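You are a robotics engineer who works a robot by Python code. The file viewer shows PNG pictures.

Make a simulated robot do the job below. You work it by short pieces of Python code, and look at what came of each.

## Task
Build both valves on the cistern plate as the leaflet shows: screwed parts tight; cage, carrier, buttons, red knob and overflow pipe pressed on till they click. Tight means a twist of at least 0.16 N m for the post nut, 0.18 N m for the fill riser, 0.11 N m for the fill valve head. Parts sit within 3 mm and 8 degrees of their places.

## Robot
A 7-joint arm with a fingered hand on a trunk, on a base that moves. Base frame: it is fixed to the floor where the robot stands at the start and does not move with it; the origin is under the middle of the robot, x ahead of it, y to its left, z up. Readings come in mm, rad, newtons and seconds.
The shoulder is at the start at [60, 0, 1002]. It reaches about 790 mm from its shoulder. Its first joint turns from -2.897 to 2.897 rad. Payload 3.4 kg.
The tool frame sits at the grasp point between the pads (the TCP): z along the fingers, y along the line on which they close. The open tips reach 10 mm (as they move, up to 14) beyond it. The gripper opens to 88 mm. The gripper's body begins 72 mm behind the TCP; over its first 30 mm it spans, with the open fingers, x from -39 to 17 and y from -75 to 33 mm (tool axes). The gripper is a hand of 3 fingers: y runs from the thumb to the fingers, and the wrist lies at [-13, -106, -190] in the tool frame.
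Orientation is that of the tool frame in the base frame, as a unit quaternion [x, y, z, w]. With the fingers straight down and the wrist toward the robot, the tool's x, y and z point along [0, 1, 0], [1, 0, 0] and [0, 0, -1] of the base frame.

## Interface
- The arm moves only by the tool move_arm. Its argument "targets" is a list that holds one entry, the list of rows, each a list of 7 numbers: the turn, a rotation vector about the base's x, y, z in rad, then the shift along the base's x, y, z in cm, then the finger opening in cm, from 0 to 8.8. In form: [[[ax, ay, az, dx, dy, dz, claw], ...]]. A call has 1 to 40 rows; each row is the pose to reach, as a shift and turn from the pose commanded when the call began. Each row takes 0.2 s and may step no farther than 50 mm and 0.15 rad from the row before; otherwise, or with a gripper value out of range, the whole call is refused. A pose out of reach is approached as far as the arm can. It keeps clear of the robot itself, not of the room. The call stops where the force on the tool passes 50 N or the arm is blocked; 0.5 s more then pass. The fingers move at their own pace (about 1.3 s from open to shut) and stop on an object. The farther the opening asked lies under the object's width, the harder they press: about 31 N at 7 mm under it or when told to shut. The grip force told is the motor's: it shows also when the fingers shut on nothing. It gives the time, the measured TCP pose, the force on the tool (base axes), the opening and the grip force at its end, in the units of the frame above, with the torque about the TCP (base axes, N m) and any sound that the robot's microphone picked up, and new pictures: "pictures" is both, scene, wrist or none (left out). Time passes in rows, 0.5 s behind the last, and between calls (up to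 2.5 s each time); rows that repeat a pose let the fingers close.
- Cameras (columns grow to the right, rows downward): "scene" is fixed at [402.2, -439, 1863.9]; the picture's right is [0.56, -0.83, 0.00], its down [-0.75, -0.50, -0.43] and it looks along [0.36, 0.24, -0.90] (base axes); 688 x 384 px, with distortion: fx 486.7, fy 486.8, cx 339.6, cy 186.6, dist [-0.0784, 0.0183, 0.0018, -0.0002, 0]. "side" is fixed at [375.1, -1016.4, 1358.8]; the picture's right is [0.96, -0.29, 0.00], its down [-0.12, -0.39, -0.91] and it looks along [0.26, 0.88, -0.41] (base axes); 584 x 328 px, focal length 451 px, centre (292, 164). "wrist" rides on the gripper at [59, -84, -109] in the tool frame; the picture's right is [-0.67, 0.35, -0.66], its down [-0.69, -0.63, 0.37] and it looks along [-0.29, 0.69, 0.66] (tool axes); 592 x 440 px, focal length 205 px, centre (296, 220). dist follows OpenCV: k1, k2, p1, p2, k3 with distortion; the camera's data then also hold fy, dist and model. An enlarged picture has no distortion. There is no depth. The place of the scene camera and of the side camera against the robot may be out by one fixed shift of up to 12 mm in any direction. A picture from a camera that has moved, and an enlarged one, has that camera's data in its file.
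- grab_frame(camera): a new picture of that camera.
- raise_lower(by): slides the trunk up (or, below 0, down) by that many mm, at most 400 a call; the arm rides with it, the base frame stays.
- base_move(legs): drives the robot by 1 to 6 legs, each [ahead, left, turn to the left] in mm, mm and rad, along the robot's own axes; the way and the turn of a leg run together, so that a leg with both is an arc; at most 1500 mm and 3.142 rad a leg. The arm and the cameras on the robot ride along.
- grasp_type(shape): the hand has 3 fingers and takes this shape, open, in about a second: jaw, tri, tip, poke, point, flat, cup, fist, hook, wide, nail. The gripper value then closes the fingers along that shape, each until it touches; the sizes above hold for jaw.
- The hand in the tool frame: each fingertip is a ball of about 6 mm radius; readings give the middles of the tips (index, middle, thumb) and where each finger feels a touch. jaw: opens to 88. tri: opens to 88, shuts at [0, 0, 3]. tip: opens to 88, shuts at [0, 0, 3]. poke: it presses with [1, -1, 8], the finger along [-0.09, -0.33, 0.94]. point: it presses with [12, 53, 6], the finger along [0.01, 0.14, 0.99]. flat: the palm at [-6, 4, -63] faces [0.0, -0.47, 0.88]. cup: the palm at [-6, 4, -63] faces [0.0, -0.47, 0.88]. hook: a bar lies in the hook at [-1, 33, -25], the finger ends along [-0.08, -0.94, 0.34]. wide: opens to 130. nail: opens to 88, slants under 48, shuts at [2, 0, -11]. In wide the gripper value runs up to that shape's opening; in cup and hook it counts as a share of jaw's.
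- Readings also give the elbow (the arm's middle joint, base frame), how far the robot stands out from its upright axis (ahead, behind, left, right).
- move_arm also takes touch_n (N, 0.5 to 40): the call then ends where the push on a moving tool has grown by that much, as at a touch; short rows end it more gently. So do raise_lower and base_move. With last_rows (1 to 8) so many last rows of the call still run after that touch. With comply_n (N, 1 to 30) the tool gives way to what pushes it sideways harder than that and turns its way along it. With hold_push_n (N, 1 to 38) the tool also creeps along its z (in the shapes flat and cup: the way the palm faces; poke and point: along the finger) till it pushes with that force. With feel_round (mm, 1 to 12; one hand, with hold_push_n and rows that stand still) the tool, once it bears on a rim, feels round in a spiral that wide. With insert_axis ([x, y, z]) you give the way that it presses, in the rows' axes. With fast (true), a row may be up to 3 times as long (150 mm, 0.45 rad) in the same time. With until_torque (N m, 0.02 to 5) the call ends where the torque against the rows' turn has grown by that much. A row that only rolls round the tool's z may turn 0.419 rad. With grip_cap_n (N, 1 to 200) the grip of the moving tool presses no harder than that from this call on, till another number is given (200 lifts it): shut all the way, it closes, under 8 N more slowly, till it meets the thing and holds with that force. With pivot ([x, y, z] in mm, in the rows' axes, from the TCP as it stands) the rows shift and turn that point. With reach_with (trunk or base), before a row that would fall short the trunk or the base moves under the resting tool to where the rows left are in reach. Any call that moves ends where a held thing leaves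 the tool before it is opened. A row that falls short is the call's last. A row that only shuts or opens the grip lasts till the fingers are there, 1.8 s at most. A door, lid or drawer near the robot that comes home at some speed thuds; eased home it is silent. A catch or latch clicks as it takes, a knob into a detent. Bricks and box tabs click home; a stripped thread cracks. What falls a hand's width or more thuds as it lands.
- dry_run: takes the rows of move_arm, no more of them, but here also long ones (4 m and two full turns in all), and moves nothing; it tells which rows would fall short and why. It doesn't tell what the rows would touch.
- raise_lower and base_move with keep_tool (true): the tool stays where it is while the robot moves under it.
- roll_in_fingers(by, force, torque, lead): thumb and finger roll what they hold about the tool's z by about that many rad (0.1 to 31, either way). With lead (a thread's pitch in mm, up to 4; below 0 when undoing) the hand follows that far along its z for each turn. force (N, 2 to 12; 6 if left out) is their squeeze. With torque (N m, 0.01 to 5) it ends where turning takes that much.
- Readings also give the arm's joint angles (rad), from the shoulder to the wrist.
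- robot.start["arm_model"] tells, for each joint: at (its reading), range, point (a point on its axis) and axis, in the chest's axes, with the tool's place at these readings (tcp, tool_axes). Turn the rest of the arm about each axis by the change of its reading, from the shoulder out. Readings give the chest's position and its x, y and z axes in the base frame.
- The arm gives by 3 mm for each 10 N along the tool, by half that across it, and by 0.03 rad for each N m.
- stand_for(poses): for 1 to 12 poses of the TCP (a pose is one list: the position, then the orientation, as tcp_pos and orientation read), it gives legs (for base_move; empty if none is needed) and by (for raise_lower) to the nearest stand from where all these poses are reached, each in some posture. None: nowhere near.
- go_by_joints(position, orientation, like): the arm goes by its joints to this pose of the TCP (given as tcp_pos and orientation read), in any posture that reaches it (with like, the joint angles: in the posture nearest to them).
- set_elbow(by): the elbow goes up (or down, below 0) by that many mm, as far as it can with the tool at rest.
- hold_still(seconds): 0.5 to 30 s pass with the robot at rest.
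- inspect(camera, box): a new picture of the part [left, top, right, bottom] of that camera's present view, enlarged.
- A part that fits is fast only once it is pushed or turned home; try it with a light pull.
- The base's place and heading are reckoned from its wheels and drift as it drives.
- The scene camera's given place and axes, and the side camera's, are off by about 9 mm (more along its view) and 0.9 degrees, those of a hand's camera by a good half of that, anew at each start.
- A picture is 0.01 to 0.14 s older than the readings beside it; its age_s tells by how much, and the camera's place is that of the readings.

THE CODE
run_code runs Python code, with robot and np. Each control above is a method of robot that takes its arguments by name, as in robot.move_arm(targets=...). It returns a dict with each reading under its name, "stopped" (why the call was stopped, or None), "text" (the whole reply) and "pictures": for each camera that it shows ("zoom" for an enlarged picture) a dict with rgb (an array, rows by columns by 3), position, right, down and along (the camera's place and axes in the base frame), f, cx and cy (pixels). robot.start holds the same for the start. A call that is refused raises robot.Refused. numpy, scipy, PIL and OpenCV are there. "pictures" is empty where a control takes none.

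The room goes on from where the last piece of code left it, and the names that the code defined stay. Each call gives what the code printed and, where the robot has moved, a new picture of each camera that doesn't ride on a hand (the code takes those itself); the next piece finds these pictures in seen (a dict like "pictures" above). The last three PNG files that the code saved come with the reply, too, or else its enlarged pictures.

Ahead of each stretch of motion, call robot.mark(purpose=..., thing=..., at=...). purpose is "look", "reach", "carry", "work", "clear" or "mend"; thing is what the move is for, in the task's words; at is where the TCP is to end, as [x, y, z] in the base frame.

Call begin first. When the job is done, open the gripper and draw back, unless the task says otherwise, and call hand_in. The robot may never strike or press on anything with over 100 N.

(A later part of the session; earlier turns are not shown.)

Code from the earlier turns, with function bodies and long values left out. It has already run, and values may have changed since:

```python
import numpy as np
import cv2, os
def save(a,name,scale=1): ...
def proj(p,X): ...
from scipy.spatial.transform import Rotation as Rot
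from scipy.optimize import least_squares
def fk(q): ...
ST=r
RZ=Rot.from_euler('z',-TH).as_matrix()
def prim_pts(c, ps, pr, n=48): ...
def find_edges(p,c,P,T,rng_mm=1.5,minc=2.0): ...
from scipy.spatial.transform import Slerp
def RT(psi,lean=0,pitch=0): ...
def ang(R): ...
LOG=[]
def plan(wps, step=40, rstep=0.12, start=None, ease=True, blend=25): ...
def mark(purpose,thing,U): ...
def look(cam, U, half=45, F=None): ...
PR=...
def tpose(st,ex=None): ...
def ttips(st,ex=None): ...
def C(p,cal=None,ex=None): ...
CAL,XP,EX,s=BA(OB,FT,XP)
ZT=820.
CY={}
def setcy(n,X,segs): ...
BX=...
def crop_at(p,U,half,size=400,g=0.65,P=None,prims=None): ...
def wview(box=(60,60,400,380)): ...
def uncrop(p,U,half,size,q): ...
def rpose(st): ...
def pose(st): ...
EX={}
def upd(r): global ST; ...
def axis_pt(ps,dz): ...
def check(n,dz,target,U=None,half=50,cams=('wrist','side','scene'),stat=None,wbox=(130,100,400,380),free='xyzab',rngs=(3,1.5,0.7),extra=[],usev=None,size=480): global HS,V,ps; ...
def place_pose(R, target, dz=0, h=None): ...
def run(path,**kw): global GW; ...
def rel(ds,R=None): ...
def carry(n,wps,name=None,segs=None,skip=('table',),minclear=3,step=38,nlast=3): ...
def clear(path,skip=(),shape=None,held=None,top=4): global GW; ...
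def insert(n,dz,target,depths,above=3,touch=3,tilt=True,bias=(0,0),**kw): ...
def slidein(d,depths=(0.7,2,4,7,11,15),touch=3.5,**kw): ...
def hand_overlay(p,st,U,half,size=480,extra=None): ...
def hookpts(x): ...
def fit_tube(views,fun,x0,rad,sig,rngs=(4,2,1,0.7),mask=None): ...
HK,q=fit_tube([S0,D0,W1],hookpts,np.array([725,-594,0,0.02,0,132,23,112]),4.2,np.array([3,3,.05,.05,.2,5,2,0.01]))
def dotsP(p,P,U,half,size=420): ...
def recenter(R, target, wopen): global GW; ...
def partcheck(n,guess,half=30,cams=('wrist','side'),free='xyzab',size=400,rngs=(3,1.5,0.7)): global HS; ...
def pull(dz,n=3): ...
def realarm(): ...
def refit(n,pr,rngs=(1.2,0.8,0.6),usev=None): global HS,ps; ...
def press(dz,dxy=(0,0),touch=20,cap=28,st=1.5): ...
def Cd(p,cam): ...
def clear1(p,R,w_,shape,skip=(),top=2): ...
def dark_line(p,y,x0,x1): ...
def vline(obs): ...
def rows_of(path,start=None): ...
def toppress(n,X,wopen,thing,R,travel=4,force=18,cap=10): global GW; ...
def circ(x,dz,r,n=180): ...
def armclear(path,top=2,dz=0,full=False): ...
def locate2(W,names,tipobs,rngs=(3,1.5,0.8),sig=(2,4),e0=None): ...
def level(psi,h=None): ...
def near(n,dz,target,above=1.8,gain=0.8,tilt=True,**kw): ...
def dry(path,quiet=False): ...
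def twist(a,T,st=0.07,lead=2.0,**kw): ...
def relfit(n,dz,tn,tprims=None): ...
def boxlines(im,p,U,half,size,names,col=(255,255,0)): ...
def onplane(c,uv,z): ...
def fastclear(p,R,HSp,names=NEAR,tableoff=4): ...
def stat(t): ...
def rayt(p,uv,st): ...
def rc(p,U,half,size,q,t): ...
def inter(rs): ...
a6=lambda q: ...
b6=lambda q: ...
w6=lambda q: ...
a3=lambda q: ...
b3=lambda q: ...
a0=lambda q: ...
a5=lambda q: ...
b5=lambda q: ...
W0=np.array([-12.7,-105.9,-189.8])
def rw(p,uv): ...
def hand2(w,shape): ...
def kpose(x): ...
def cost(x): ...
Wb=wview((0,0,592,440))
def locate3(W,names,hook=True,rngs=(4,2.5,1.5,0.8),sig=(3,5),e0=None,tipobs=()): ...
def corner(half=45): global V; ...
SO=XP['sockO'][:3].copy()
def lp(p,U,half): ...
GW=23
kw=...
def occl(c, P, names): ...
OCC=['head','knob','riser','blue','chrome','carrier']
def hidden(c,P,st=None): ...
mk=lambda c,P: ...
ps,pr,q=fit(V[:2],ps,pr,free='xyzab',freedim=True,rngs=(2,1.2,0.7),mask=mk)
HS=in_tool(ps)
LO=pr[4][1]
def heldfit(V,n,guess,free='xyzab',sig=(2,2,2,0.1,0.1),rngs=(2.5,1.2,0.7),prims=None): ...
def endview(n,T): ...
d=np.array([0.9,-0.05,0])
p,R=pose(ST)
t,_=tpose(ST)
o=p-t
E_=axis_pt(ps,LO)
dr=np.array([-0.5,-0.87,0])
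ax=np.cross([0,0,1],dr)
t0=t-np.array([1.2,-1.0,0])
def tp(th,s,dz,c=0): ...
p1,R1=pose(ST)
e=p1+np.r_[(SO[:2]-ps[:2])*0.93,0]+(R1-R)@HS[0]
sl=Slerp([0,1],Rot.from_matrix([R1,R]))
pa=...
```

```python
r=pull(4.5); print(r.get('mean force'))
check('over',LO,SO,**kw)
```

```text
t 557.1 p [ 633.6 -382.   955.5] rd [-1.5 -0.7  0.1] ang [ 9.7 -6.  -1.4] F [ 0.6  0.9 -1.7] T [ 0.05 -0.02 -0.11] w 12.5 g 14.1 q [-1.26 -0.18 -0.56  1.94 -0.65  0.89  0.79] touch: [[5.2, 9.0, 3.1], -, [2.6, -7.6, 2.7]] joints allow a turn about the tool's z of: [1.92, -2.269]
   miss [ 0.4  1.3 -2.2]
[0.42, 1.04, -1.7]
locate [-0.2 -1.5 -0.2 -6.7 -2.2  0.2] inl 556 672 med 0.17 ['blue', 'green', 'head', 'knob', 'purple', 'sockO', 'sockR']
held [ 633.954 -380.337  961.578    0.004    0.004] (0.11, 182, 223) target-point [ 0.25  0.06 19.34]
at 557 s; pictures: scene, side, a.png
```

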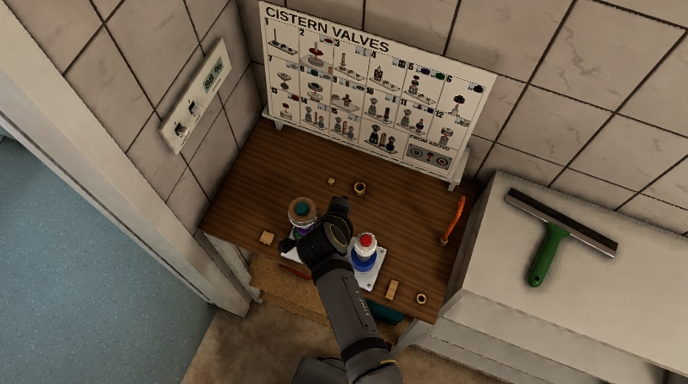

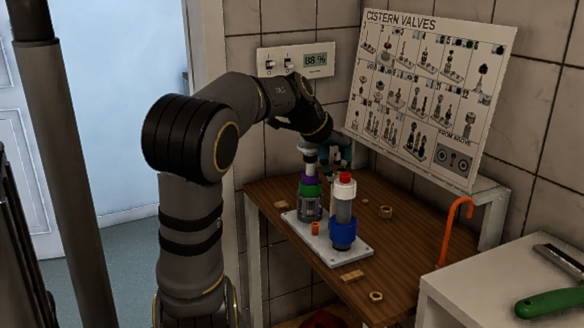

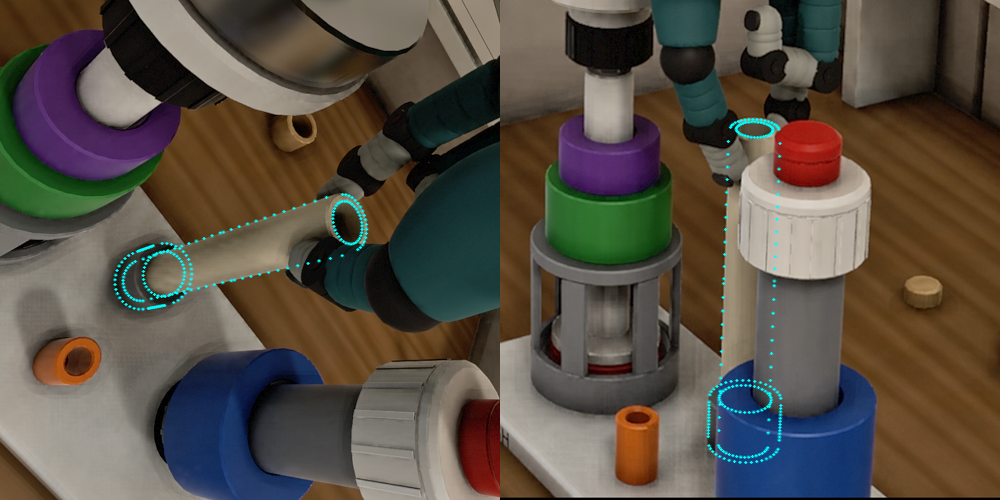

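```python
XP['over']=np.array([633.8,-380.7,961.6]); setcy('over',XP['over'],[(9.1,-129,0)]); SR=XP['sockR'][:3].copy()
Vk=[look('side',[[724,-595,850],[776,-595,975]],25),look('scene',[[724,-595,850],[776,-595,975]],25),Wb]
HK2,q=fit_tube(Vk,hookpts,HK,4.2,np.array([2,2,.05,.05,.2,3,2,3]),rngs=(2,1,0.7)); print(np.round(HK,3),'\n',HK2.round(3),q,ZT); HK=HK2
hand_tip=hand2
def hand3(w,shape):
    if shape!='jaw': return hand_tip(w,shape)
    nm,P,r=hand_tip(w,'tip'); keep=[i for i,k in enumerate(nm) if k not in('mid','index','indextip')]; S=[(nm[i],*P[i],r[i]) for i in keep]; h=w/2; g=h-15
    def cap(a,b,ra,rb,name):
        for t in np.linspace(0,1,int(np.linalg.norm(np.subtract(b,a))/4)+2): S.append((name,*(np.array(a,float)*(1-t)+np.array(b,float)*t),ra*(1-t)+rb*t))
    for x0,x1,y2,n in ((5,9,26,'index'),(-9,-10,29,'mid')):
        di=((3*x0+x1)/4,28+g*.85+(y2-26),-8); pi=((x0+x1)/2,33+g*.45+(y2-26),-29); cap((x0,h+6,3),di,5.8,6.8,n+'tip'); cap(di,pi,6.8,7.4,n); cap(pi,(x1,y2,-66),7.4,7.8,n)
    return [s[0] for s in S],np.array([s[1:4] for s in S],float),np.array([s[4] for s in S])
hand_spheres=hand3
def hookframe(x): return np.array([x[0],x[1],ZT+0.5]),Rot.from_rotvec([x[2],x[3],0]).as_matrix()@Rot.from_euler('z',x[4]).as_matrix()
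oH,RH=hookframe(HK); zt,rad,ztip=HK[5:8]; ALL=[k for k in list(CY)+list(BX) if k not in('hook','post')]
sh=fk(np.array(ST['joint angles']))[2][1]@(RZ@np.array(ST['chest axes']).T).T+RZ@np.array(ST['chest position']); oD=np.r_[SR[:2],832.4]
for lean in (0,-10,-20):
  for pitch in (5,10,15,20,25):
    Rl=RT(90,lean,pitch); a=np.radians(-lean); g=np.array([rad-rad*np.sin(a),0,zt+rad*np.cos(a)]); tl=g-Rl@[-2,0,2.5]
    R1=RH@Rl; p1=oH+RH@tl; p2=oD+tl
    print(lean,pitch,'pick',fastclear(p1,R1,hand_spheres(22,'jaw'),ALL)[0],'reach',[round(np.linalg.norm(p1+[0,0,dz]+R1@W0-sh)) for dz in (0,28)],'place',min(fastclear(p2+[0,0,dz],Rl,hand_spheres(w_,'jaw'),ALL)[0] for dz in (0,15,35) for w_ in (8,20)))
```

```text
[ 724.335 -594.874    0.002    0.059   -0.009  132.795   22.628  112.   ] 
 [ 724.531 -594.869    0.002    0.055   -0.012  132.478   22.961  112.005] (np.float64(0.18), 160, 199) 820.0
0 5 pick (44.1, 'lf948', 'midtip') reach [567, 580] place (2.2, 'chrome', 'mid')
0 10 pick (44.7, 'lf948', 'midtip') reach [566, 578] place (5.7, 'chrome', 'mid')
0 15 pick (45.2, 'lf973', 'mid') reach [564, 576] place (8.0, 'carrier', 'mid')
0 20 pick (45.7, 'lf973', 'mid') reach [562, 573] place (9.8, 'carrier', 'midtip')
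0 25 pick (46.3, 'lf973', 'mid') reach [560, 570] place (10.5, 'knob', 'thumb')
-10 5 pick (49.8, 'lf948', 'midtip') reach [537, 550] place (2.2, 'chrome', 'mid')
-10 10 pick (50.4, 'lf948', 'midtip') reach [537, 550] place (5.6, 'chrome', 'mid')
-10 15 pick (51.0, 'lf948', 'midtip') reach [537, 549] place (7.9, 'carrier', 'mid')
-10 20 pick (51.4, 'lf948', 'midtip') reach [537, 548] place (9.5, 'carrier', 'midtip')
-10 25 pick (51.9, 'lf948', 'midtip') reach [537, 548] place (11.5, 'carrier', 'midtip')
-20 5 pick (54.4, 'lf948', 'midtip') reach [504, 518] place (4.4, 'chrome', 'mid')
-20 10 pick (55.0, 'lf948', 'midtip') reach [506, 519] place (6.9, 'carrier', 'mid')
-20 15 pick (55.6, 'lf948', 'midtip') reach [508, 521] place (8.7, 'carrier', 'midtip')
-20 20 pick (56.3, 'lf948', 'midtip') reach [511, 522] place (10.4, 'carrier', 'midtip')
-20 25 pick (57.0, 'lf948', 'midtip') reach [513, 524] place (12.4, 'carrier', 'midtip')
at 557 s; pictures: 2471_zoom.png, 2472_zoom.png, 2473_zoom.png
```

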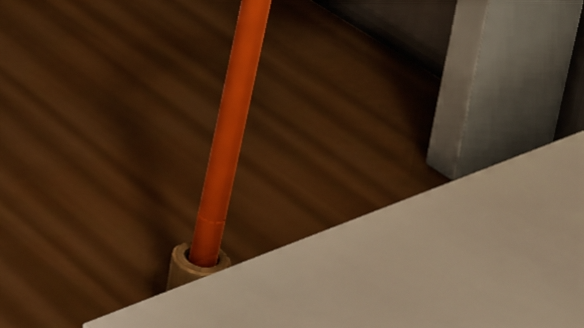

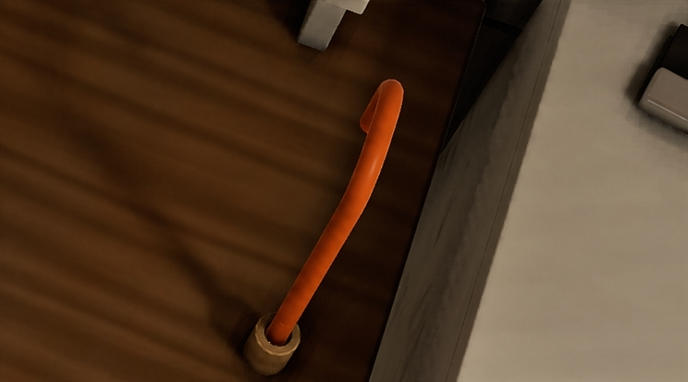

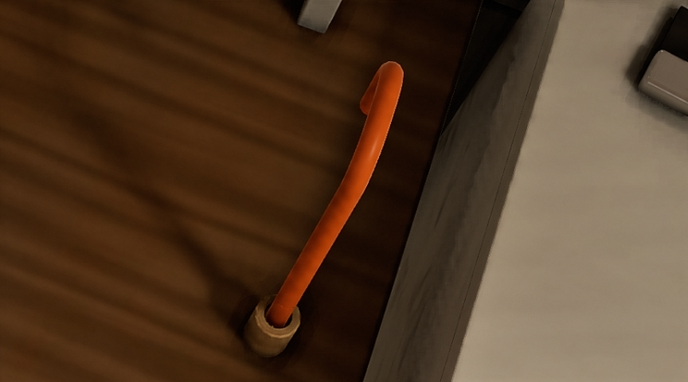

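```python
setcy('hook',np.zeros(3),[]); CY['hook']=[(P_[0],P_[1],4.3,P_[2]-4.3,P_[2]+4.3) for P_ in hookpts(HK)]; CY['hcup']=[(724.4,-594.9,10,820,843)]
p,R=pose(ST); e=np.array([675,-425,1028.]); mark('clear','overflow pipe',e); GW=28
pa=[(p+[0,0,-1],R,22),(p+[0,0,-1],R,28)]+plan([(p+[0,0,30],R,28),(p+[14,-6,58],RT(16,-7,3),30),(e,RT(36,-10,6),40)],start=(p+[0,0,-1],R),step=28,blend=10)
print(clear(pa[2:],top=4))
if dry(pa): run(pa)
r=upd(robot.grasp_type(shape='jaw')); GW=88
LE,PI=-20,20; Rl=RT(90,LE,PI); a=np.radians(-LE); gH=np.array([rad-rad*np.sin(a),0,zt+rad*np.cos(a)]); GT=np.array([-2,0,2.7]); tl=gH-Rl@GT
Rg_=RH@Rl; pg=oH+RH@tl; pre=pg-Rg_@[0,0,16]; print(pg,ang(Rg_))
via=[([715,-540,1030],RT(66,-14,14),34),(pg-Rg_@[0,0,40],Rg_,24)]
b=plan(via+[(pre,Rg_,24)],blend=14,step=34); print(clear(b,top=4),len(b),armclear(b)); dry(b+[(pg,Rg_,24),(pg+[0,0,30],Rg_,24)])
```

```text
[(4.9, 'over', 'indextip', 0), (23.9, 'chrome', 'thumbbase', 0), (24.2, 'carrier', 'thumb', 0), (30.4, 'head', 'thumbtip', 1)]
dry: every row is in reach
t 560.5 p [ 674.3 -427.7 1028.9] rd [0.  1.6 0.1] ang [ 36.2 -10.4  -5.9] F [ 0.6 -0.2  0.2] T [-0.    0.03  0.02] w 39.9 g 0.0 q [-1.42 -0.33 -0.88  1.76 -0.38  0.83 -0.08] joints allow a turn about the tool's z of: [2.443, -1.745]
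   miss [-0.7 -2.7  0.9]
t 561.4 p [ 674.3 -427.6 1028.9] rd [-0.1  1.6  0. ] ang [ 36.1 -10.4  -5.9] F [ 0.   0.2 -0.5] T [ 0.    0.02 -0.03] w 82.0 g 0.1 q [-1.42 -0.33 -0.88  1.76 -0.38  0.83 -0.08]
[ 745.4964732  -596.29176436  975.3266422 ] [ 89.3 -16.8 -20.1]
[(12.6, 'hook', 'indextip', 11), (28.7, 'knob', 'thumbtip', 0), (39.0, 'head', 'thumbtip', 0), (57.7, 'riser', 'thumbtip', 0)] 12 ([(135, 'unit', 11), (139, 'squeeH', 11)], array([-2.03, -1.21, -1.32,  1.17, -0.38,  1.47, -1.43]), 'elbow', array([ 420., -780., 1013.]), np.float64(0.0))
dry: every row is in reach
at 561 s; pictures: scene, side
```

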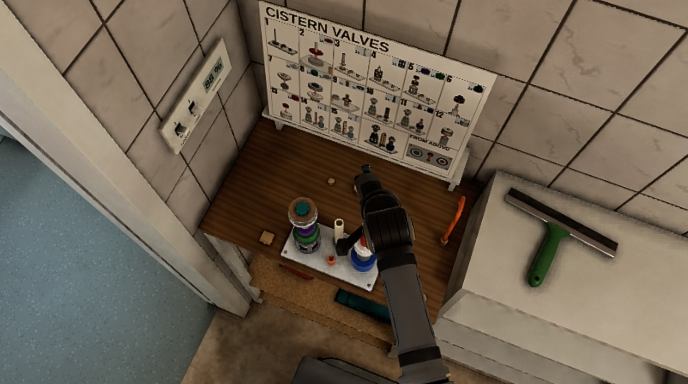

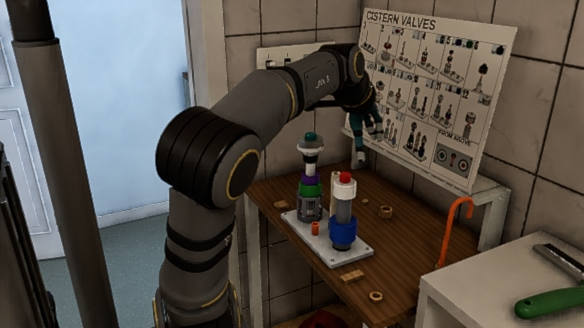

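```python
mark('reach','hook tube',pg); run(b)
G0=oH+RH@gH
V=[wview((60,60,400,380)),look('scene',G0,50),look('side',G0,50)]
locate3(V[0],['blue','head','over','sockR'],hook=True,e0=[0.5,-0.7,-0.5,0,0,0])
def hk_over(v,U,half,size,x):
    im=crop_at(v,U,half,size,P=ttips(ST)); c=C(v); ctr=proj(c,U); s=size/2/(half*c['f']/((np.array(U)-c['position'])@c['along']))
    P=hookpts(x) if len(x)<10 else x; T=np.gradient(P,axis=0); T/=np.linalg.norm(T,axis=1)[:,None]; n_=np.cross(T,P-c['position']); n_/=np.linalg.norm(n_,axis=1)[:,None]
    for q in (proj(c,np.vstack([P+4.2*n_,P-4.2*n_]))-ctr)*s+size/2: cv2.circle(im,(int(q[0]*16),int(q[1]*16)),18,(0,255,255),-1,cv2.LINE_AA,4)
    return im
save(np.hstack([hk_over(v,G0,45,500,HK) for v in V]),'a.png'); t,R=tpose(ST); print('grip point in tool',(R.T@(G0-t)).round(1),ST['fingertips'])
```

```text
t 564.8 p [ 741.3 -602.   988.8] rd [-0.3  3.1  0.6] ang [ 89.3 -16.7 -20.2] F [-0.6 -1.  -0.1] T [ 0.02  0.01 -0.02] w 22.4 g 0.0 q [-2.04 -1.18 -1.37  1.16 -0.33  1.46 -1.45] joints allow a turn about the tool's z of: [4.014, -0.524]
   miss [ 0.2 -0.2 -1. ]
locate3 [-0.2 -0.6  0.6  0.9  3.5 -2.9] n 450 med 0.28 tips [] ['blue', 'head', 'hook', 'over', 'sockR']
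grip point in tool [-2.2  0.8 18.6] [[4.6, 18.4, 4.2], [-9.2, 18.0, 3.3], [0.7, -18.8, 2.4]]
at 565 s; pictures: scene, side, a.png
```

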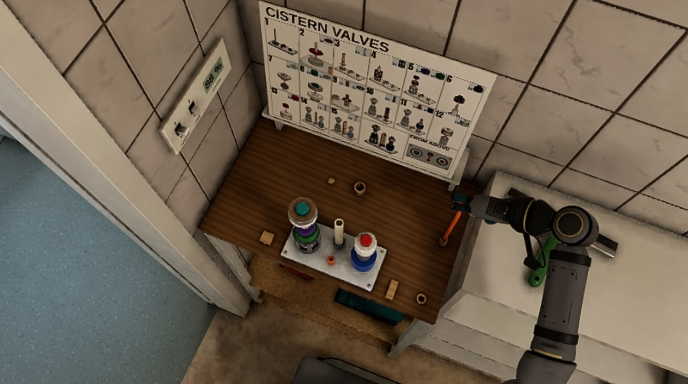

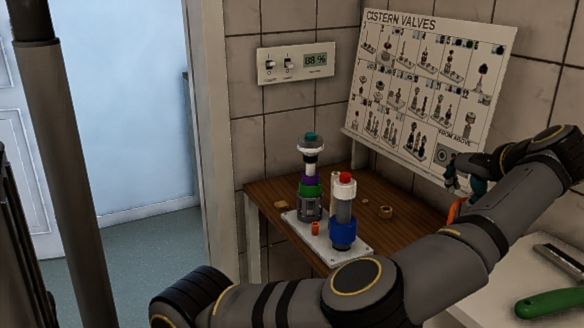

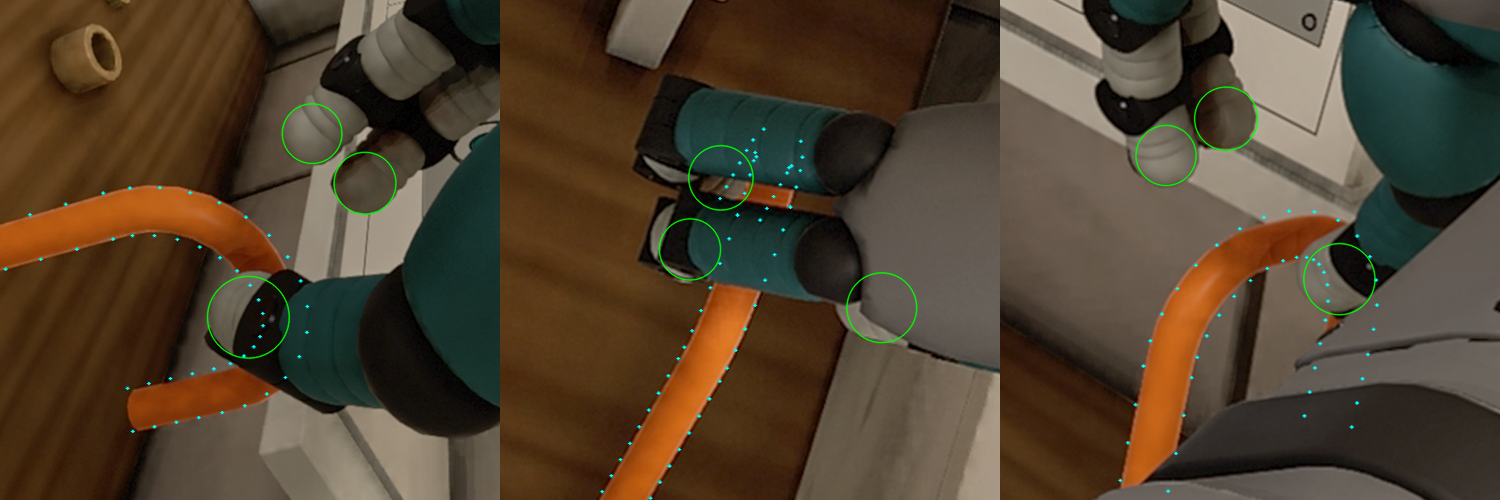

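```python
p,R=pose(ST); d=R@np.array([0,1.0,16.2])
pa=rel([d*0.3,d*0.65,d*0.9,d,d]); pa+=[(pa[-1][0],pa[-1][1],0)]
r=run(pa,grip_cap_n=12)
V=[wview((60,60,400,380)),look('scene',G0+[-10,0,-50],90),look('side',G0+[-10,0,-50],90)]
locate3(V[0],['blue','head','over','sockR'],hook=False,e0=EX[LOG[-2]['clock']],sig=(1.5,3))
def hk3(x,n0=30):
    # free pose of the hook: foot x,y,z, tilts about u,v, yaw
    Rr=Rot.from_rotvec([x[3],x[4],0]).as_matrix()@Rot.from_euler('z',x[5]).as_matrix()
    P=[[0,0,z] for z in np.linspace(n0,zt,16)]+[[rad-rad*np.cos(a),0,zt+(rad-0.5)*np.sin(a)] for a in np.linspace(0.2,2.94,14)]+[[2*rad,0,z] for z in np.linspace(zt,ztip+1,5)]
    return np.array(P)@Rr.T+x[:3]
def hkR(x): return Rot.from_rotvec([x[3],x[4],0]).as_matrix()@Rot.from_euler('z',x[5]).as_matrix()
X6=np.r_[oH,HK[2:5]]; X6,q=fit_tube(V,hk3,X6,4.05,np.array([2,2,1,.05,.05,.2]),rngs=(3,1.5,0.8),mask=lambda c,P:~hidden(c,P)); print(X6.round(3),q,ST['fingertips'])
save(np.hstack([hk_over(v,G0+[-5,0,-45],80,500,hk3(X6)) for v in V]),'a.png')
```

```text
t 567.3 p [ 745.7 -594.6  974.8] rd [-0.5  1.7  0.1] ang [ 89.3 -16.7 -20.2] F [-0.3  0.3  0.5] T [0.01 0.06 0.01] w 1.4 g 11.8 q [-2.04 -1.2  -1.39  1.19 -0.34  1.42 -1.46] touch: [[4.9, 0.9, 2.1], [-9.2, 2.5, 3.9], [0.2, -6.2, 1.8]] joints allow a turn about the tool's z of: [4.014, -0.698]
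   miss [0.1 0.9 0.3]
locate3 [ 0.5 -0.6  0.1 -1.3  3.6 -0.9] n 416 med 0.28 tips [] ['blue', 'head', 'over', 'sockR']
[ 724.595 -594.853  823.009    0.015    0.057    0.098] (np.float64(0.06), 118, 130) [[4.4, 3.2, 3.8], [-8.7, 5.6, 3.1], [0.7, -10.1, 3.2]]
at 567 s; pictures: scene, side, a.png
```

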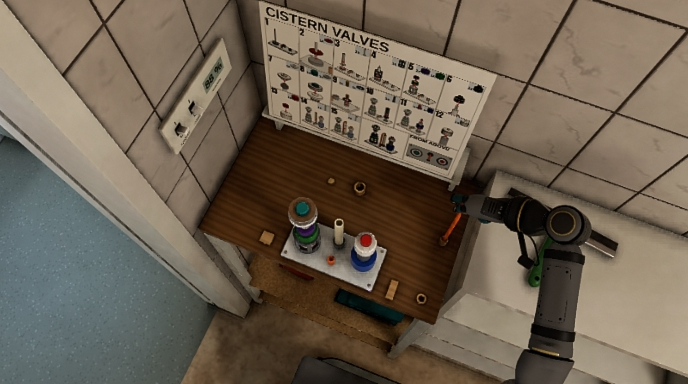

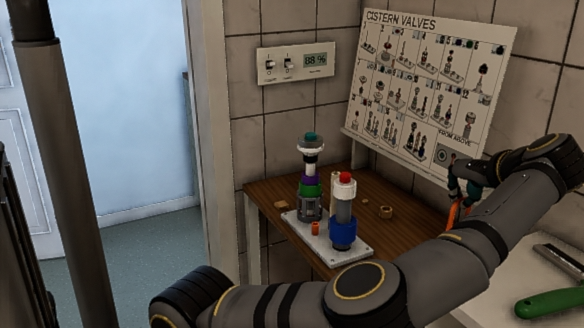

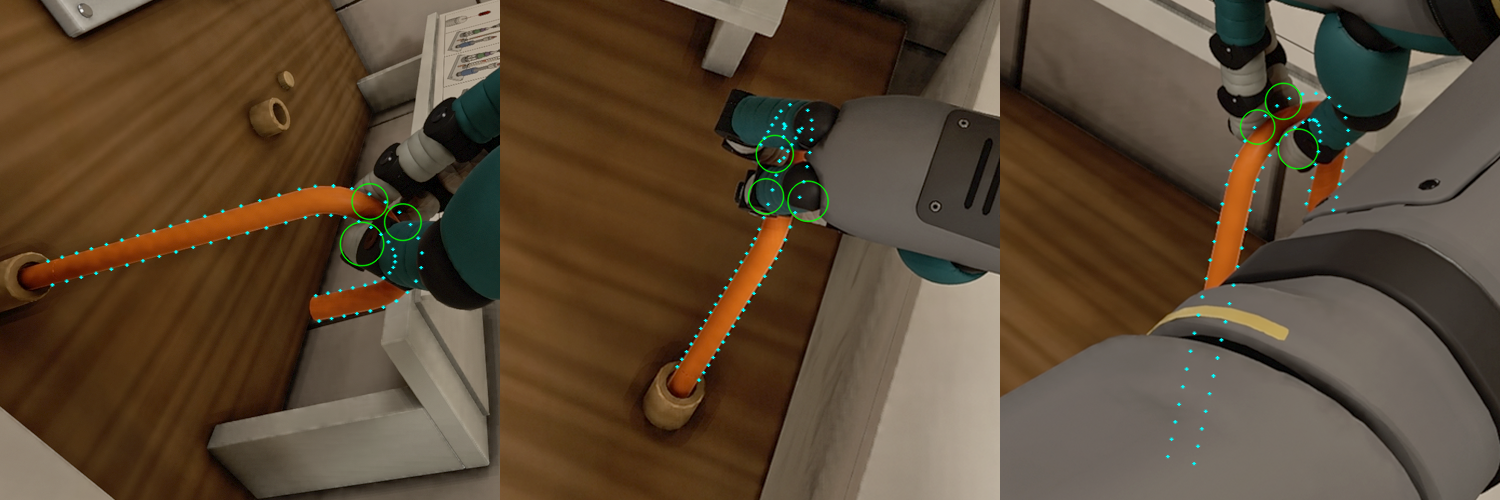

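```python
CY.pop('hook',None)
def hk_tool(x):
    t,R=tpose(ST); return R.T@(x[:3]-t),R.T@hkR(x)
def hk_world(h):
    t,R=tpose(ST); Q=R@h[1]; yaw=np.arctan2(Q[1,0],Q[0,0]); rv=Rot.from_matrix(Q@Rot.from_euler('z',-yaw).as_matrix()).as_rotvec(); return np.r_[t+R@h[0],rv[:2],yaw+rv[2]]
HH=hk_tool(np.r_[X6[:2],821.5,X6[3:]]); YAW=np.arctan2(XP['over'][1]-SR[1],XP['over'][0]-SR[0])
def hk_pose(foot,Q=None):
    Q=Rot.from_euler('z',YAW).as_matrix() if Q is None else Q; R=Q@HH[1].T; return np.array(foot,float)-R@HH[0],R
hs=[list(HH[0]+HH[1]@P_)+[4.2] for P_ in hk3(np.zeros(6),0)]
p,R=pose(ST); up_=hkR(X6)[:,2]; a=rel([up_*5,up_*15,up_*28])
wps=[hk_pose([715,-590,868]),hk_pose([635,-555,893]),hk_pose([556,-478,894]),hk_pose([558,-412,892]),hk_pose([581,-384,876]),hk_pose(SR+[0,0,9])]
b=plan(wps,start=a[-1][:2],blend=14,step=32); pa=a+b; print(ang(wps[-1][1]),wps[-1][0].round(1))
print(clear(pa[3:-3],held=hs,top=6,skip=('table',)),clear(pa,top=3),len(pa),armclear(pa)); dry(pa+[hk_pose(SR+[0,0,-25])+(0,)])
```

```text
[ 83.6 -19.8 -19.2] [ 600.6 -379.8 1020.3]
[(-4.2, 'hcup', 'held', 0), (9.0, 'knob', 'held', 9), (17.4, 'head', 'held', 9), (23.3, 'blue', 'held', 9), (33.8, 'shelf', 'held', 0), (35.6, 'riser', 'held', 9)] [(22.0, 'chrome', 'midtip', 15), (26.3, 'carrier', 'indextip', 15), (31.1, 'teal', 'midtip', 15)] 16 ([(131, 'unit', 0), (132, 'squeeH', 0)], array([-1.67, -0.83, -0.94,  2.01, -0.17,  0.75, -0.98]), 'elbow', array([ 330., -755., 1101.]), np.float64(0.0))
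dry: every row is in reach
at 567 s; pictures: scene, side
```

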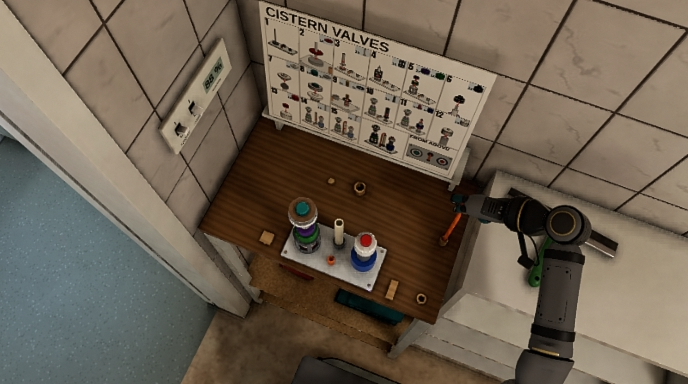

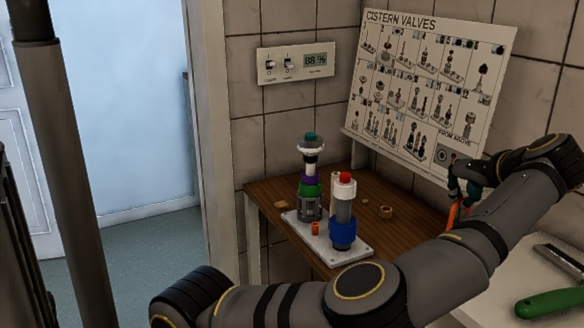

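```python
wps=[hk_pose([715,-590,868]),hk_pose([635,-555,898]),hk_pose([554,-478,901]),hk_pose([556,-412,899]),hk_pose([581,-384,878]),hk_pose(SR+[0,0,10])]
b=plan(wps,start=a[-1][:2],blend=14,step=32); pa=a+b
if dry(pa):
    mark('carry','hook tube',pa[-1][0]); run(pa)
OT=XP['over'].copy(); Um=np.array([605,-380,930.])
def hkcheck(cams=('wrist','scene','side'),rngs=(3,1.5,0.8),use=None):
    global V,X6,HH
    V=[wview((0,40,400,400)) if c=='wrist' else look(c,Um,100) for c in cams]
    locate3(V[0],['blue','head','sockR','sockO','purple','green','over'],hook=False,e0=[0.3,-0.5,-0.3,0,0,0],sig=(1.5,4))
    X6,q=fit_tube(V if use is None else [V[i] for i in use],lambda x:hk3(x,4),hk_world(HH),4.05,np.array([2,2,1.5,.04,.04,.1]),rngs=rngs,mask=lambda c,P:~hidden(c,P)&~occl(c,P,OCC)); HH=hk_tool(X6)
    tip=X6[:3]+hkR(X6)@[2*rad,0,ztip]; print('hook',X6.round(3),q,'socket-foot',(SR-X6[:3]).round(2),'pipe-tip',(OT-tip).round(2))
    save(np.hstack([hk_over(v,Um,100,500,hk3(X6,0)) for v in V]),'a.png')
    save(np.vstack([np.hstack([hk_over(v,U_,22,400,hk3(X6,0)) for v in V]) for U_ in (OT+[0,0,6],SR+[0,0,4])]),'b.png')
hkcheck()
```

```text
dry: every row is in reach
t 571.3 p [ 599.9 -376.4 1020. ] rd [-0.7 -0.1  1.1] ang [ 83.7 -19.8 -19. ] F [ 0.2 -1.2 -0.8] T [0.   0.   0.01] w 1.6 g 8.1 q [-1.68 -0.82 -0.95  2.01 -0.15  0.74 -0.99] touch: [[2.9, 2.2, -0.3], [-9.4, 2.4, 3.1], [-0.2, -4.8, 0.5]] joints allow a turn about the tool's z of: [1.222, -2.443]
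   miss [-0.8  3.4 -1.3]
locate3 [ 0.7 -0.8  0.9  3.9 -1.7  4.7] n 658 med 0.22 tips [] ['blue', 'green', 'head', 'over', 'purple', 'sockO', 'sockR']
hook [ 585.652 -377.895  872.916    0.057   -0.005    0.126] (np.float64(0.25), 54, 78) socket-foot [  2.04  -2.53 -16.02] pipe-tip [  3.12  -2.13 -23.68]
at 571 s; pictures: scene, side, a.png, b.png
```

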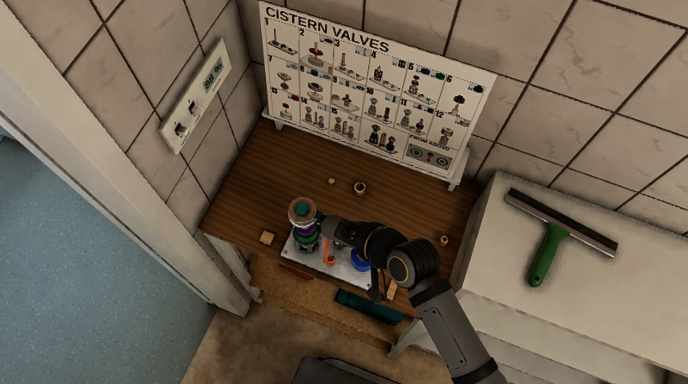

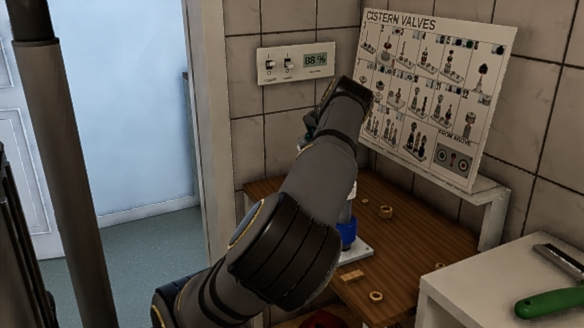

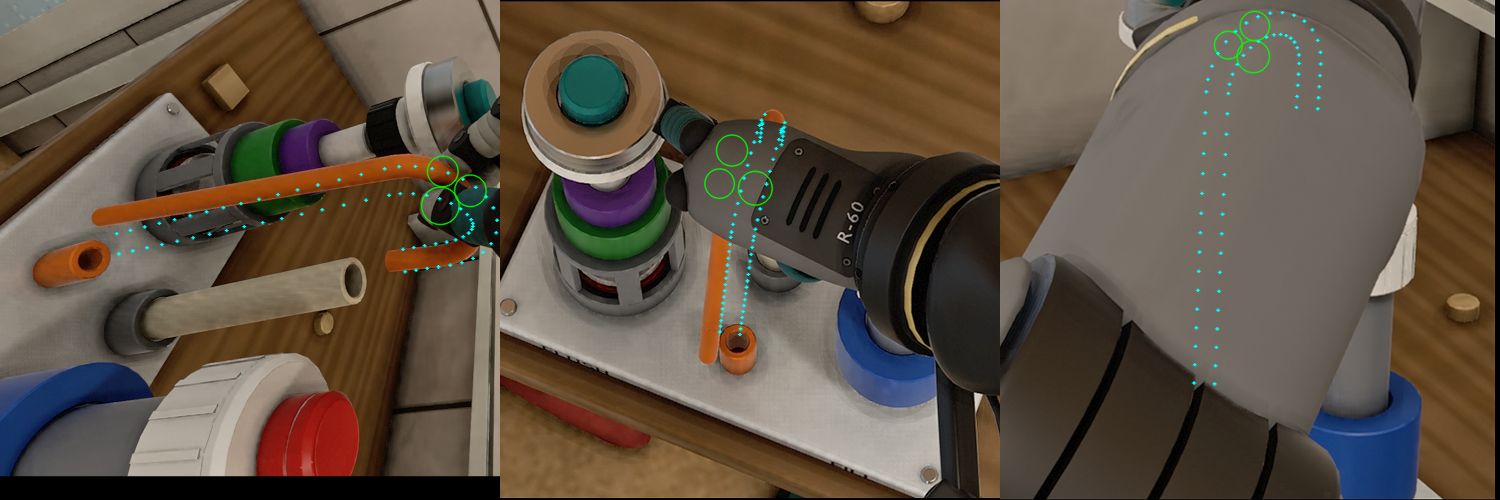

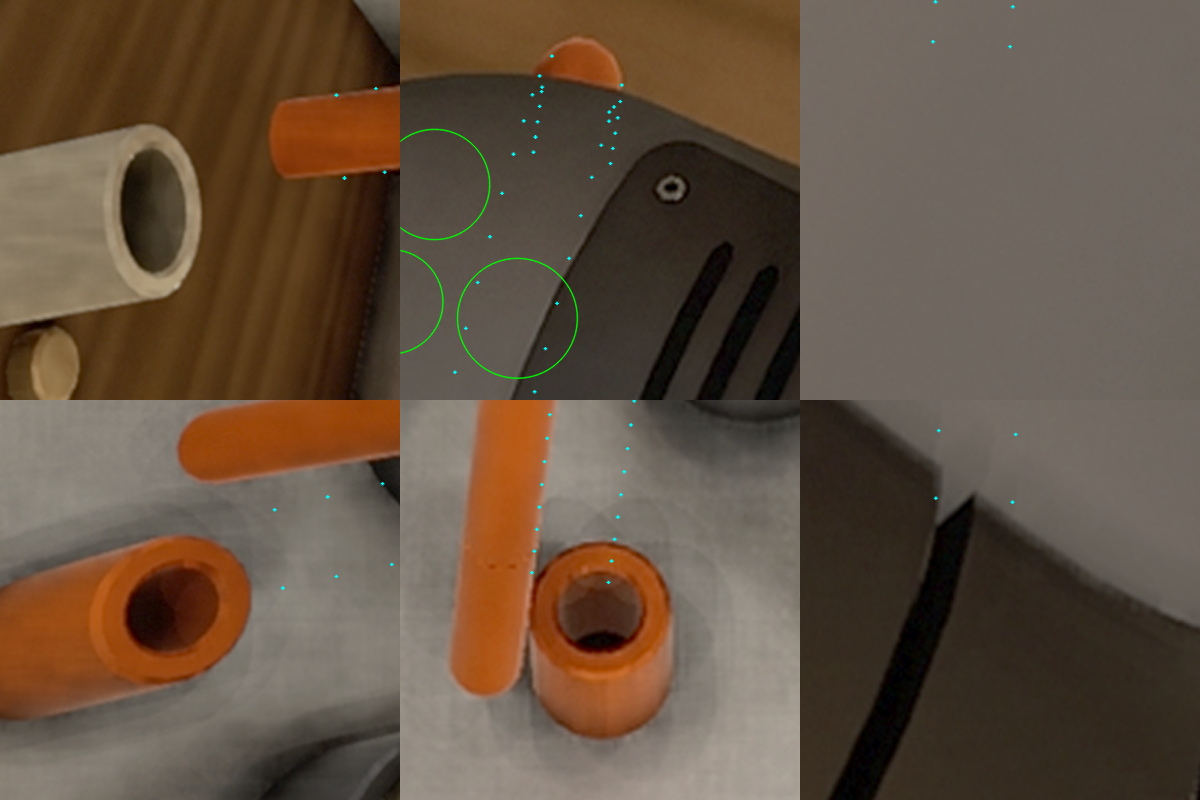

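```python
Uf=SR+[0,0,4]; f0,e_=inter([rw(V[0],uncrop(V[0],Uf,22,400,(205,47))),rw(V[1],uncrop(V[1],Uf,22,400,(85,265)))]); print(f0,e_)
def hkedges(c,x,dims):
    zt_,rad_,ztip_,rr=dims; Q=hkR(x)
    P=np.array([[0,0,z] for z in np.linspace(3,zt_,26)]+[[rad_-rad_*np.cos(a),0,zt_+(rad_-0.5)*np.sin(a)] for a in np.linspace(0.2,2.94,14)]+[[2*rad_,0,z] for z in np.linspace(zt_,ztip_+2,10)])@Q.T+x[:3]
    T=np.gradient(P,axis=0); T/=np.linalg.norm(T,axis=1)[:,None]; n_=np.cross(T,P-c['position']); n_/=np.linalg.norm(n_,axis=1)[:,None]
    Ps=[P+rr*n_,P-rr*n_]; Ts=[T,T]
    for e in (x[:3],x[:3]+Q@[2*rad_,0,ztip_]):
        a,b=prim_pts(c,np.r_[e,Q[:2,2]],('c',0,rr-0.2,'near'),24); Ps.append(a); Ts.append(b)
    return np.vstack(Ps),np.vstack(Ts)
HD_=np.array([zt,rad,ztip,4.05])
def hkfit(Vs,x0,rngs=(3,1.5,0.8),freedim=False,sig=np.array([3,3,2,.05,.05,.1])):
    global HD_
    x=np.r_[x0,HD_]; xi=x.copy(); sg=np.r_[sig,np.array([2,0.3,2,0.3]) if freedim else np.full(4,1e-3)]; cs=[C(p) for p in Vs]
    for rg in rngs:
        E=[]
        for p,c in zip(Vs,cs):
            P,T=hkedges(c,x[:6],x[6:]); e,nn,ok=find_edges(p,c,P,T,rg); ok&=~hidden(c,P)&~occl(c,P,OCC); E.append((c,e,nn,ok,((P-c['position'])@c['along'])/c['f']))
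        s=least_squares(lambda y:np.concatenate([(((proj(c,hkedges(c,y[:6],y[6:])[0])-e)*nn).sum(1)*k)[ok]/0.2 for c,e,nn,ok,k in E]+[(y-xi)/sg]),x,loss='cauchy',x_scale=sg); x=s.x
    if freedim: HD_=x[6:]
    return x[:6],(round(np.median(np.abs(s.fun))*0.2,2),int((np.abs(s.fun)<2).sum()),len(s.fun),[int(a[3].sum()) for a in E])
def hkshow():
    def ov(v,U,half,size):
        im=crop_at(v,U,half,size); c=C(v); ctr=proj(c,U); s=size/2/(half*c['f']/((np.array(U)-c['position'])@c['along']))
        P=np.vstack([hkedges(c,X6,HD_)[0]]+[prim_pts(c,np.r_[X_,0,0],PR[n][0],24)[0] for n,X_ in (('sockR',SR),('over',OT))])
        for q in (proj(c,P)-ctr)*s+size/2: cv2.circle(im,(int(q[0]*16),int(q[1]*16)),16,(0,255,255),-1,cv2.LINE_AA,4)
        return im
    tip=X6[:3]+hkR(X6)@[2*HD_[1],0,HD_[2]]; print('hook',X6.round(3),'socket-foot',(SR-X6[:3]).round(2),'pipe-tip',(OT-tip).round(2))
    save(np.vstack([np.hstack([ov(v,Um,100,440),ov(v,OT+[0,0,6],22,440),ov(v,SR+[0,0,4],22,440)]) for v in V[:2]]),'a.png')
t,R=tpose(ST); g=t+R@[-2,-2.3,2]
s=least_squares(lambda y:np.r_[f0+hkR(np.r_[f0,y])@gH-g,(y[2]-0.0)*20],[0,0,0.]); X6=np.r_[f0,s.x]; print(X6.round(3))
X6,q=hkfit(V[:2],X6,rngs=(4,2.5,1.5,0.8),freedim=True); print(q,HD_.round(2)); HH=hk_tool(X6); hkshow()
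```

```text
[ 574.  -372.5  869. ] [0.1, 0.1]
[ 574.    -372.5    869.       0.043    0.094    0.   ]
(np.float64(0.1), 161, 181, [108, 63]) [133.66  22.92 113.63   4.01]
hook [ 573.967 -372.78   871.131    0.039    0.088   -0.03 ] socket-foot [ 13.73  -7.64 -14.24] pipe-tip [  4.22  -2.26 -18.57]
at 571 s; pictures: a.png
```

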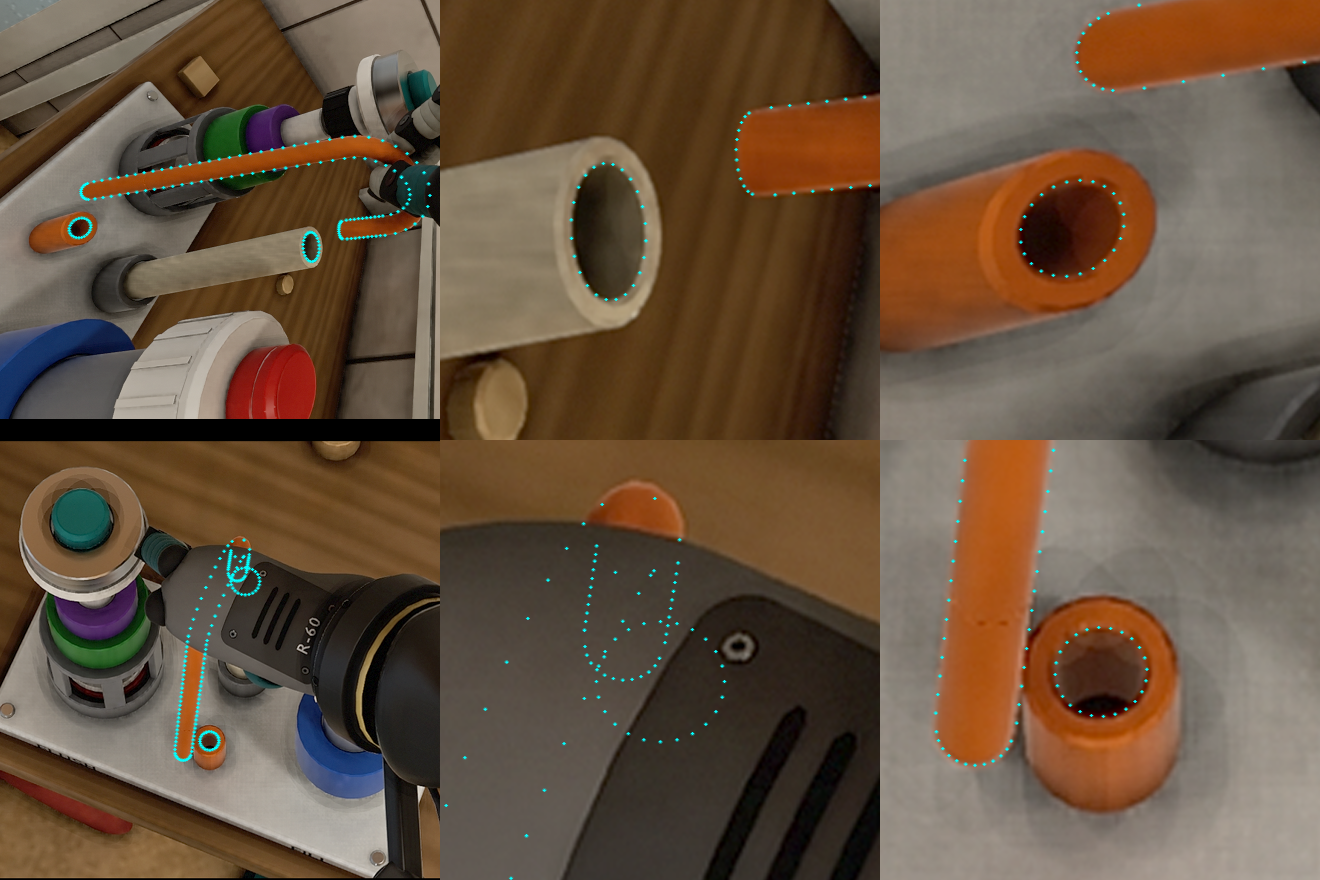

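```python
zt,rad,ztip=HD_[:3]; p,R=pose(ST); t,_=tpose(ST); o=p-t
e,Re=hk_pose(SR+[0,0,4.5]); ef,_=hk_pose(SR+[0,0,-24.5]); print(ang(Re),(e-t).round(1),[fastclear(ef+[0,0,dz],Re,hand_spheres(w_,'jaw'),ALL)[:2] for dz,w_ in ((0,4),(15,4),(0,16))])
mark('carry','hook tube',ef); run(plan([(e+o+[0,0.6,0],Re)],step=4,rstep=0.03,ease=False))
def hkcheck(rngs=(3,1.5,0.8),x0=None):
    global V,X6,HH
    V=[wview((0,40,400,400)),look('scene',Um,100)]
    locate3(V[0],['blue','head','sockR','sockO','purple','green','over'],hook=False,e0=[0.3,-0.5,0,0,0,0],sig=(1.5,4))
    X6,q=hkfit(V,hk_world(HH) if x0 is None else x0,rngs=rngs); HH=hk_tool(X6); print(q); hkshow()
hkcheck(rngs=(4,2.5,1.5,0.8))
```

```text
[ 86.  -25.1 -17.5] [ 0.4 -1.5 -7.9] [[(12.6, 'carrier', 'mid'), (13.4, 'chrome', 'mid')], [(14.7, 'chrome', 'mid'), (15.3, 'carrier', 'midtip')], [(8.6, 'carrier', 'mid'), (10.6, 'chrome', 'mid')]]
t 572.7 p [ 601.1 -378.9 1014.6] rd [-0.7  3.  -0.2] ang [ 86.2 -25.2 -17.4] F [ 0.4  0.7 -1. ] T [-0.05  0.    0.  ] w 0.7 g 8.8 q [-1.67 -0.83 -0.94  2.05 -0.2   0.71 -1.05] touch: [[5.1, 1.9, 0.8], [-8.5, 3.2, 3.2], [0.0, -4.6, 1.5]] joints allow a turn about the tool's z of: [1.047, -2.618]
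   miss [ 0.8 -1.6  2.6]
locate3 [ 1.4 -0.1 -0.4  2.6 -0.8  4.8] n 676 med 0.23 tips [] ['blue', 'green', 'head', 'over', 'purple', 'sockO', 'sockR']
(np.float64(0.31), 94, 158, [82, 66])
hook [ 584.777 -381.508  864.015   -0.007    0.044    0.026] socket-foot [ 2.92  1.08 -7.12] pipe-tip [ -1.74  -1.13 -13.92]
at 573 s; pictures: scene, side, a.png
```

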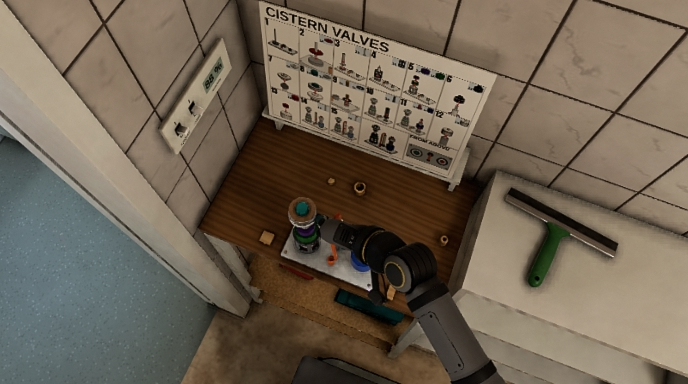

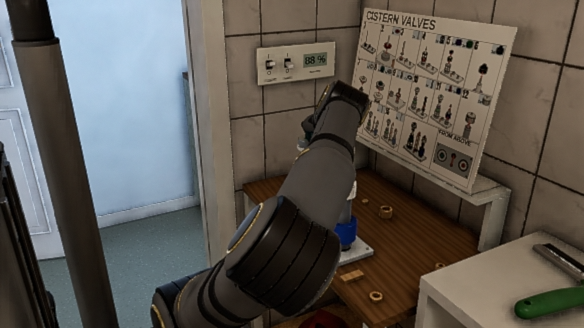

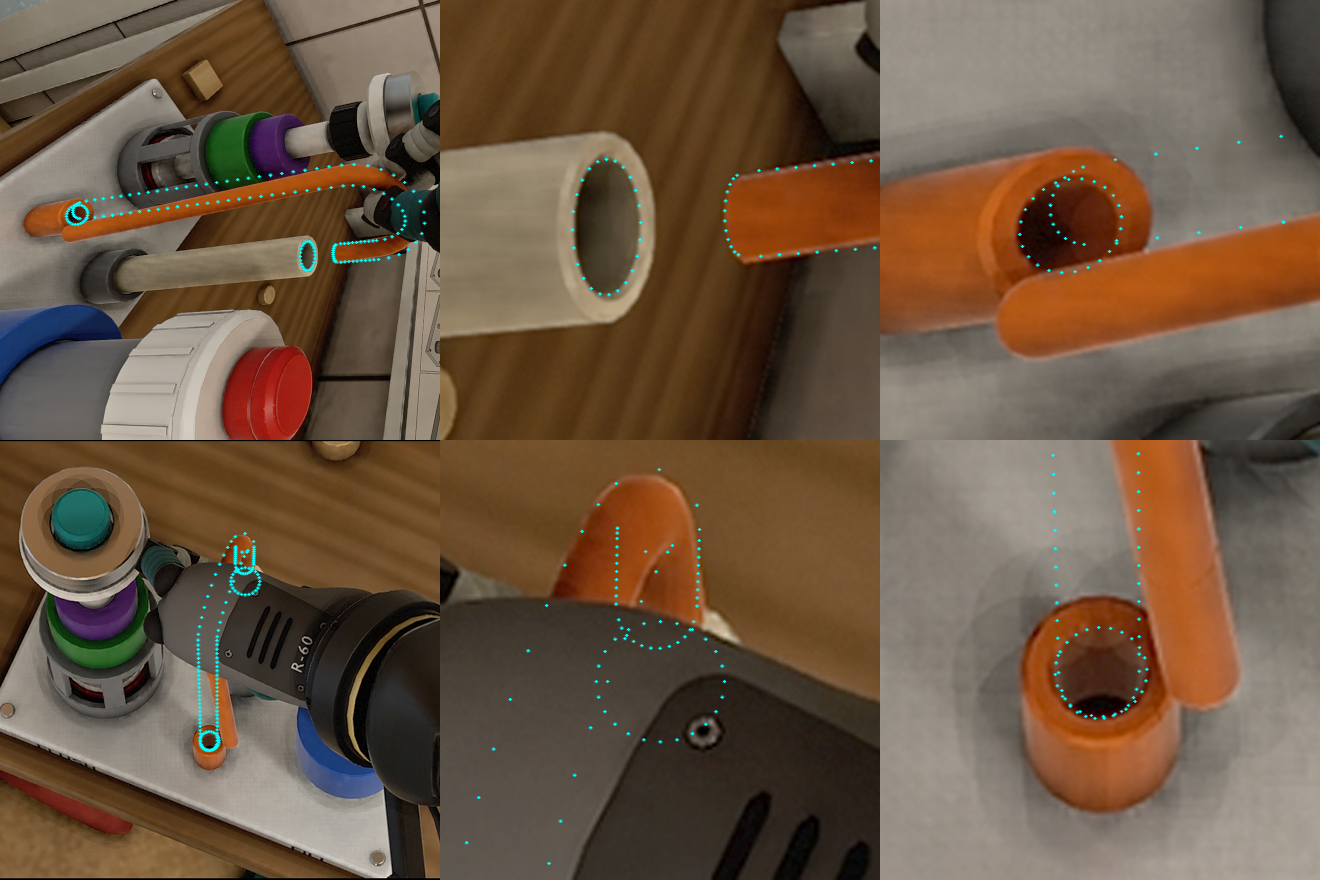

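```python
def footguess(qw,qs,size=440):
    f0,e_=inter([rw(V[0],uncrop(V[0],Uf,22,size,qw)),rw(V[1],uncrop(V[1],Uf,22,size,qs))]); t,R=tpose(ST); g=t+R@[-2,-2.0,1.5]
    s=least_squares(lambda y:np.r_[f0+hkR(np.r_[f0,y])@gH-g,(y[2]-0.0)*20],[0,0,0.]); print(f0,e_); return np.r_[f0,s.x]
X6=footguess((147,315),(322,233)); X6,q=hkfit(V,X6,rngs=(4,2.5,1.5,0.8)); print(q); HH=hk_tool(X6); hkshow(); Xa=X6.copy()
hkcheck(); print((X6-Xa).round(3),ST['fingertips'])
```

```text
[ 590.2 -390.2  860.1] [0.2, 0.2]
(np.float64(0.11), 172, 193, [108, 75])
hook [ 589.941 -390.465  862.65    -0.056   -0.007    0.072] socket-foot [-2.25 10.04 -5.76] pipe-tip [ -1.05   0.08 -14.64]
locate3 [ 1.4 -0.1 -0.4  2.6 -0.8  4.8] n 674 med 0.23 tips [] ['blue', 'green', 'head', 'over', 'purple', 'sockO', 'sockR']
(np.float64(0.11), 172, 192, [108, 74])
hook [ 589.917 -390.489  862.659   -0.056   -0.007    0.072] socket-foot [-2.23 10.07 -5.77] pipe-tip [ -1.03   0.1  -14.65]
[-0.024 -0.025  0.009 -0.     0.    -0.   ] [[5.7, 3.8, 4.2], [-9.8, 7.2, 2.3], [1.1, -8.9, 2.4]]
at 573 s; pictures: a.png
```

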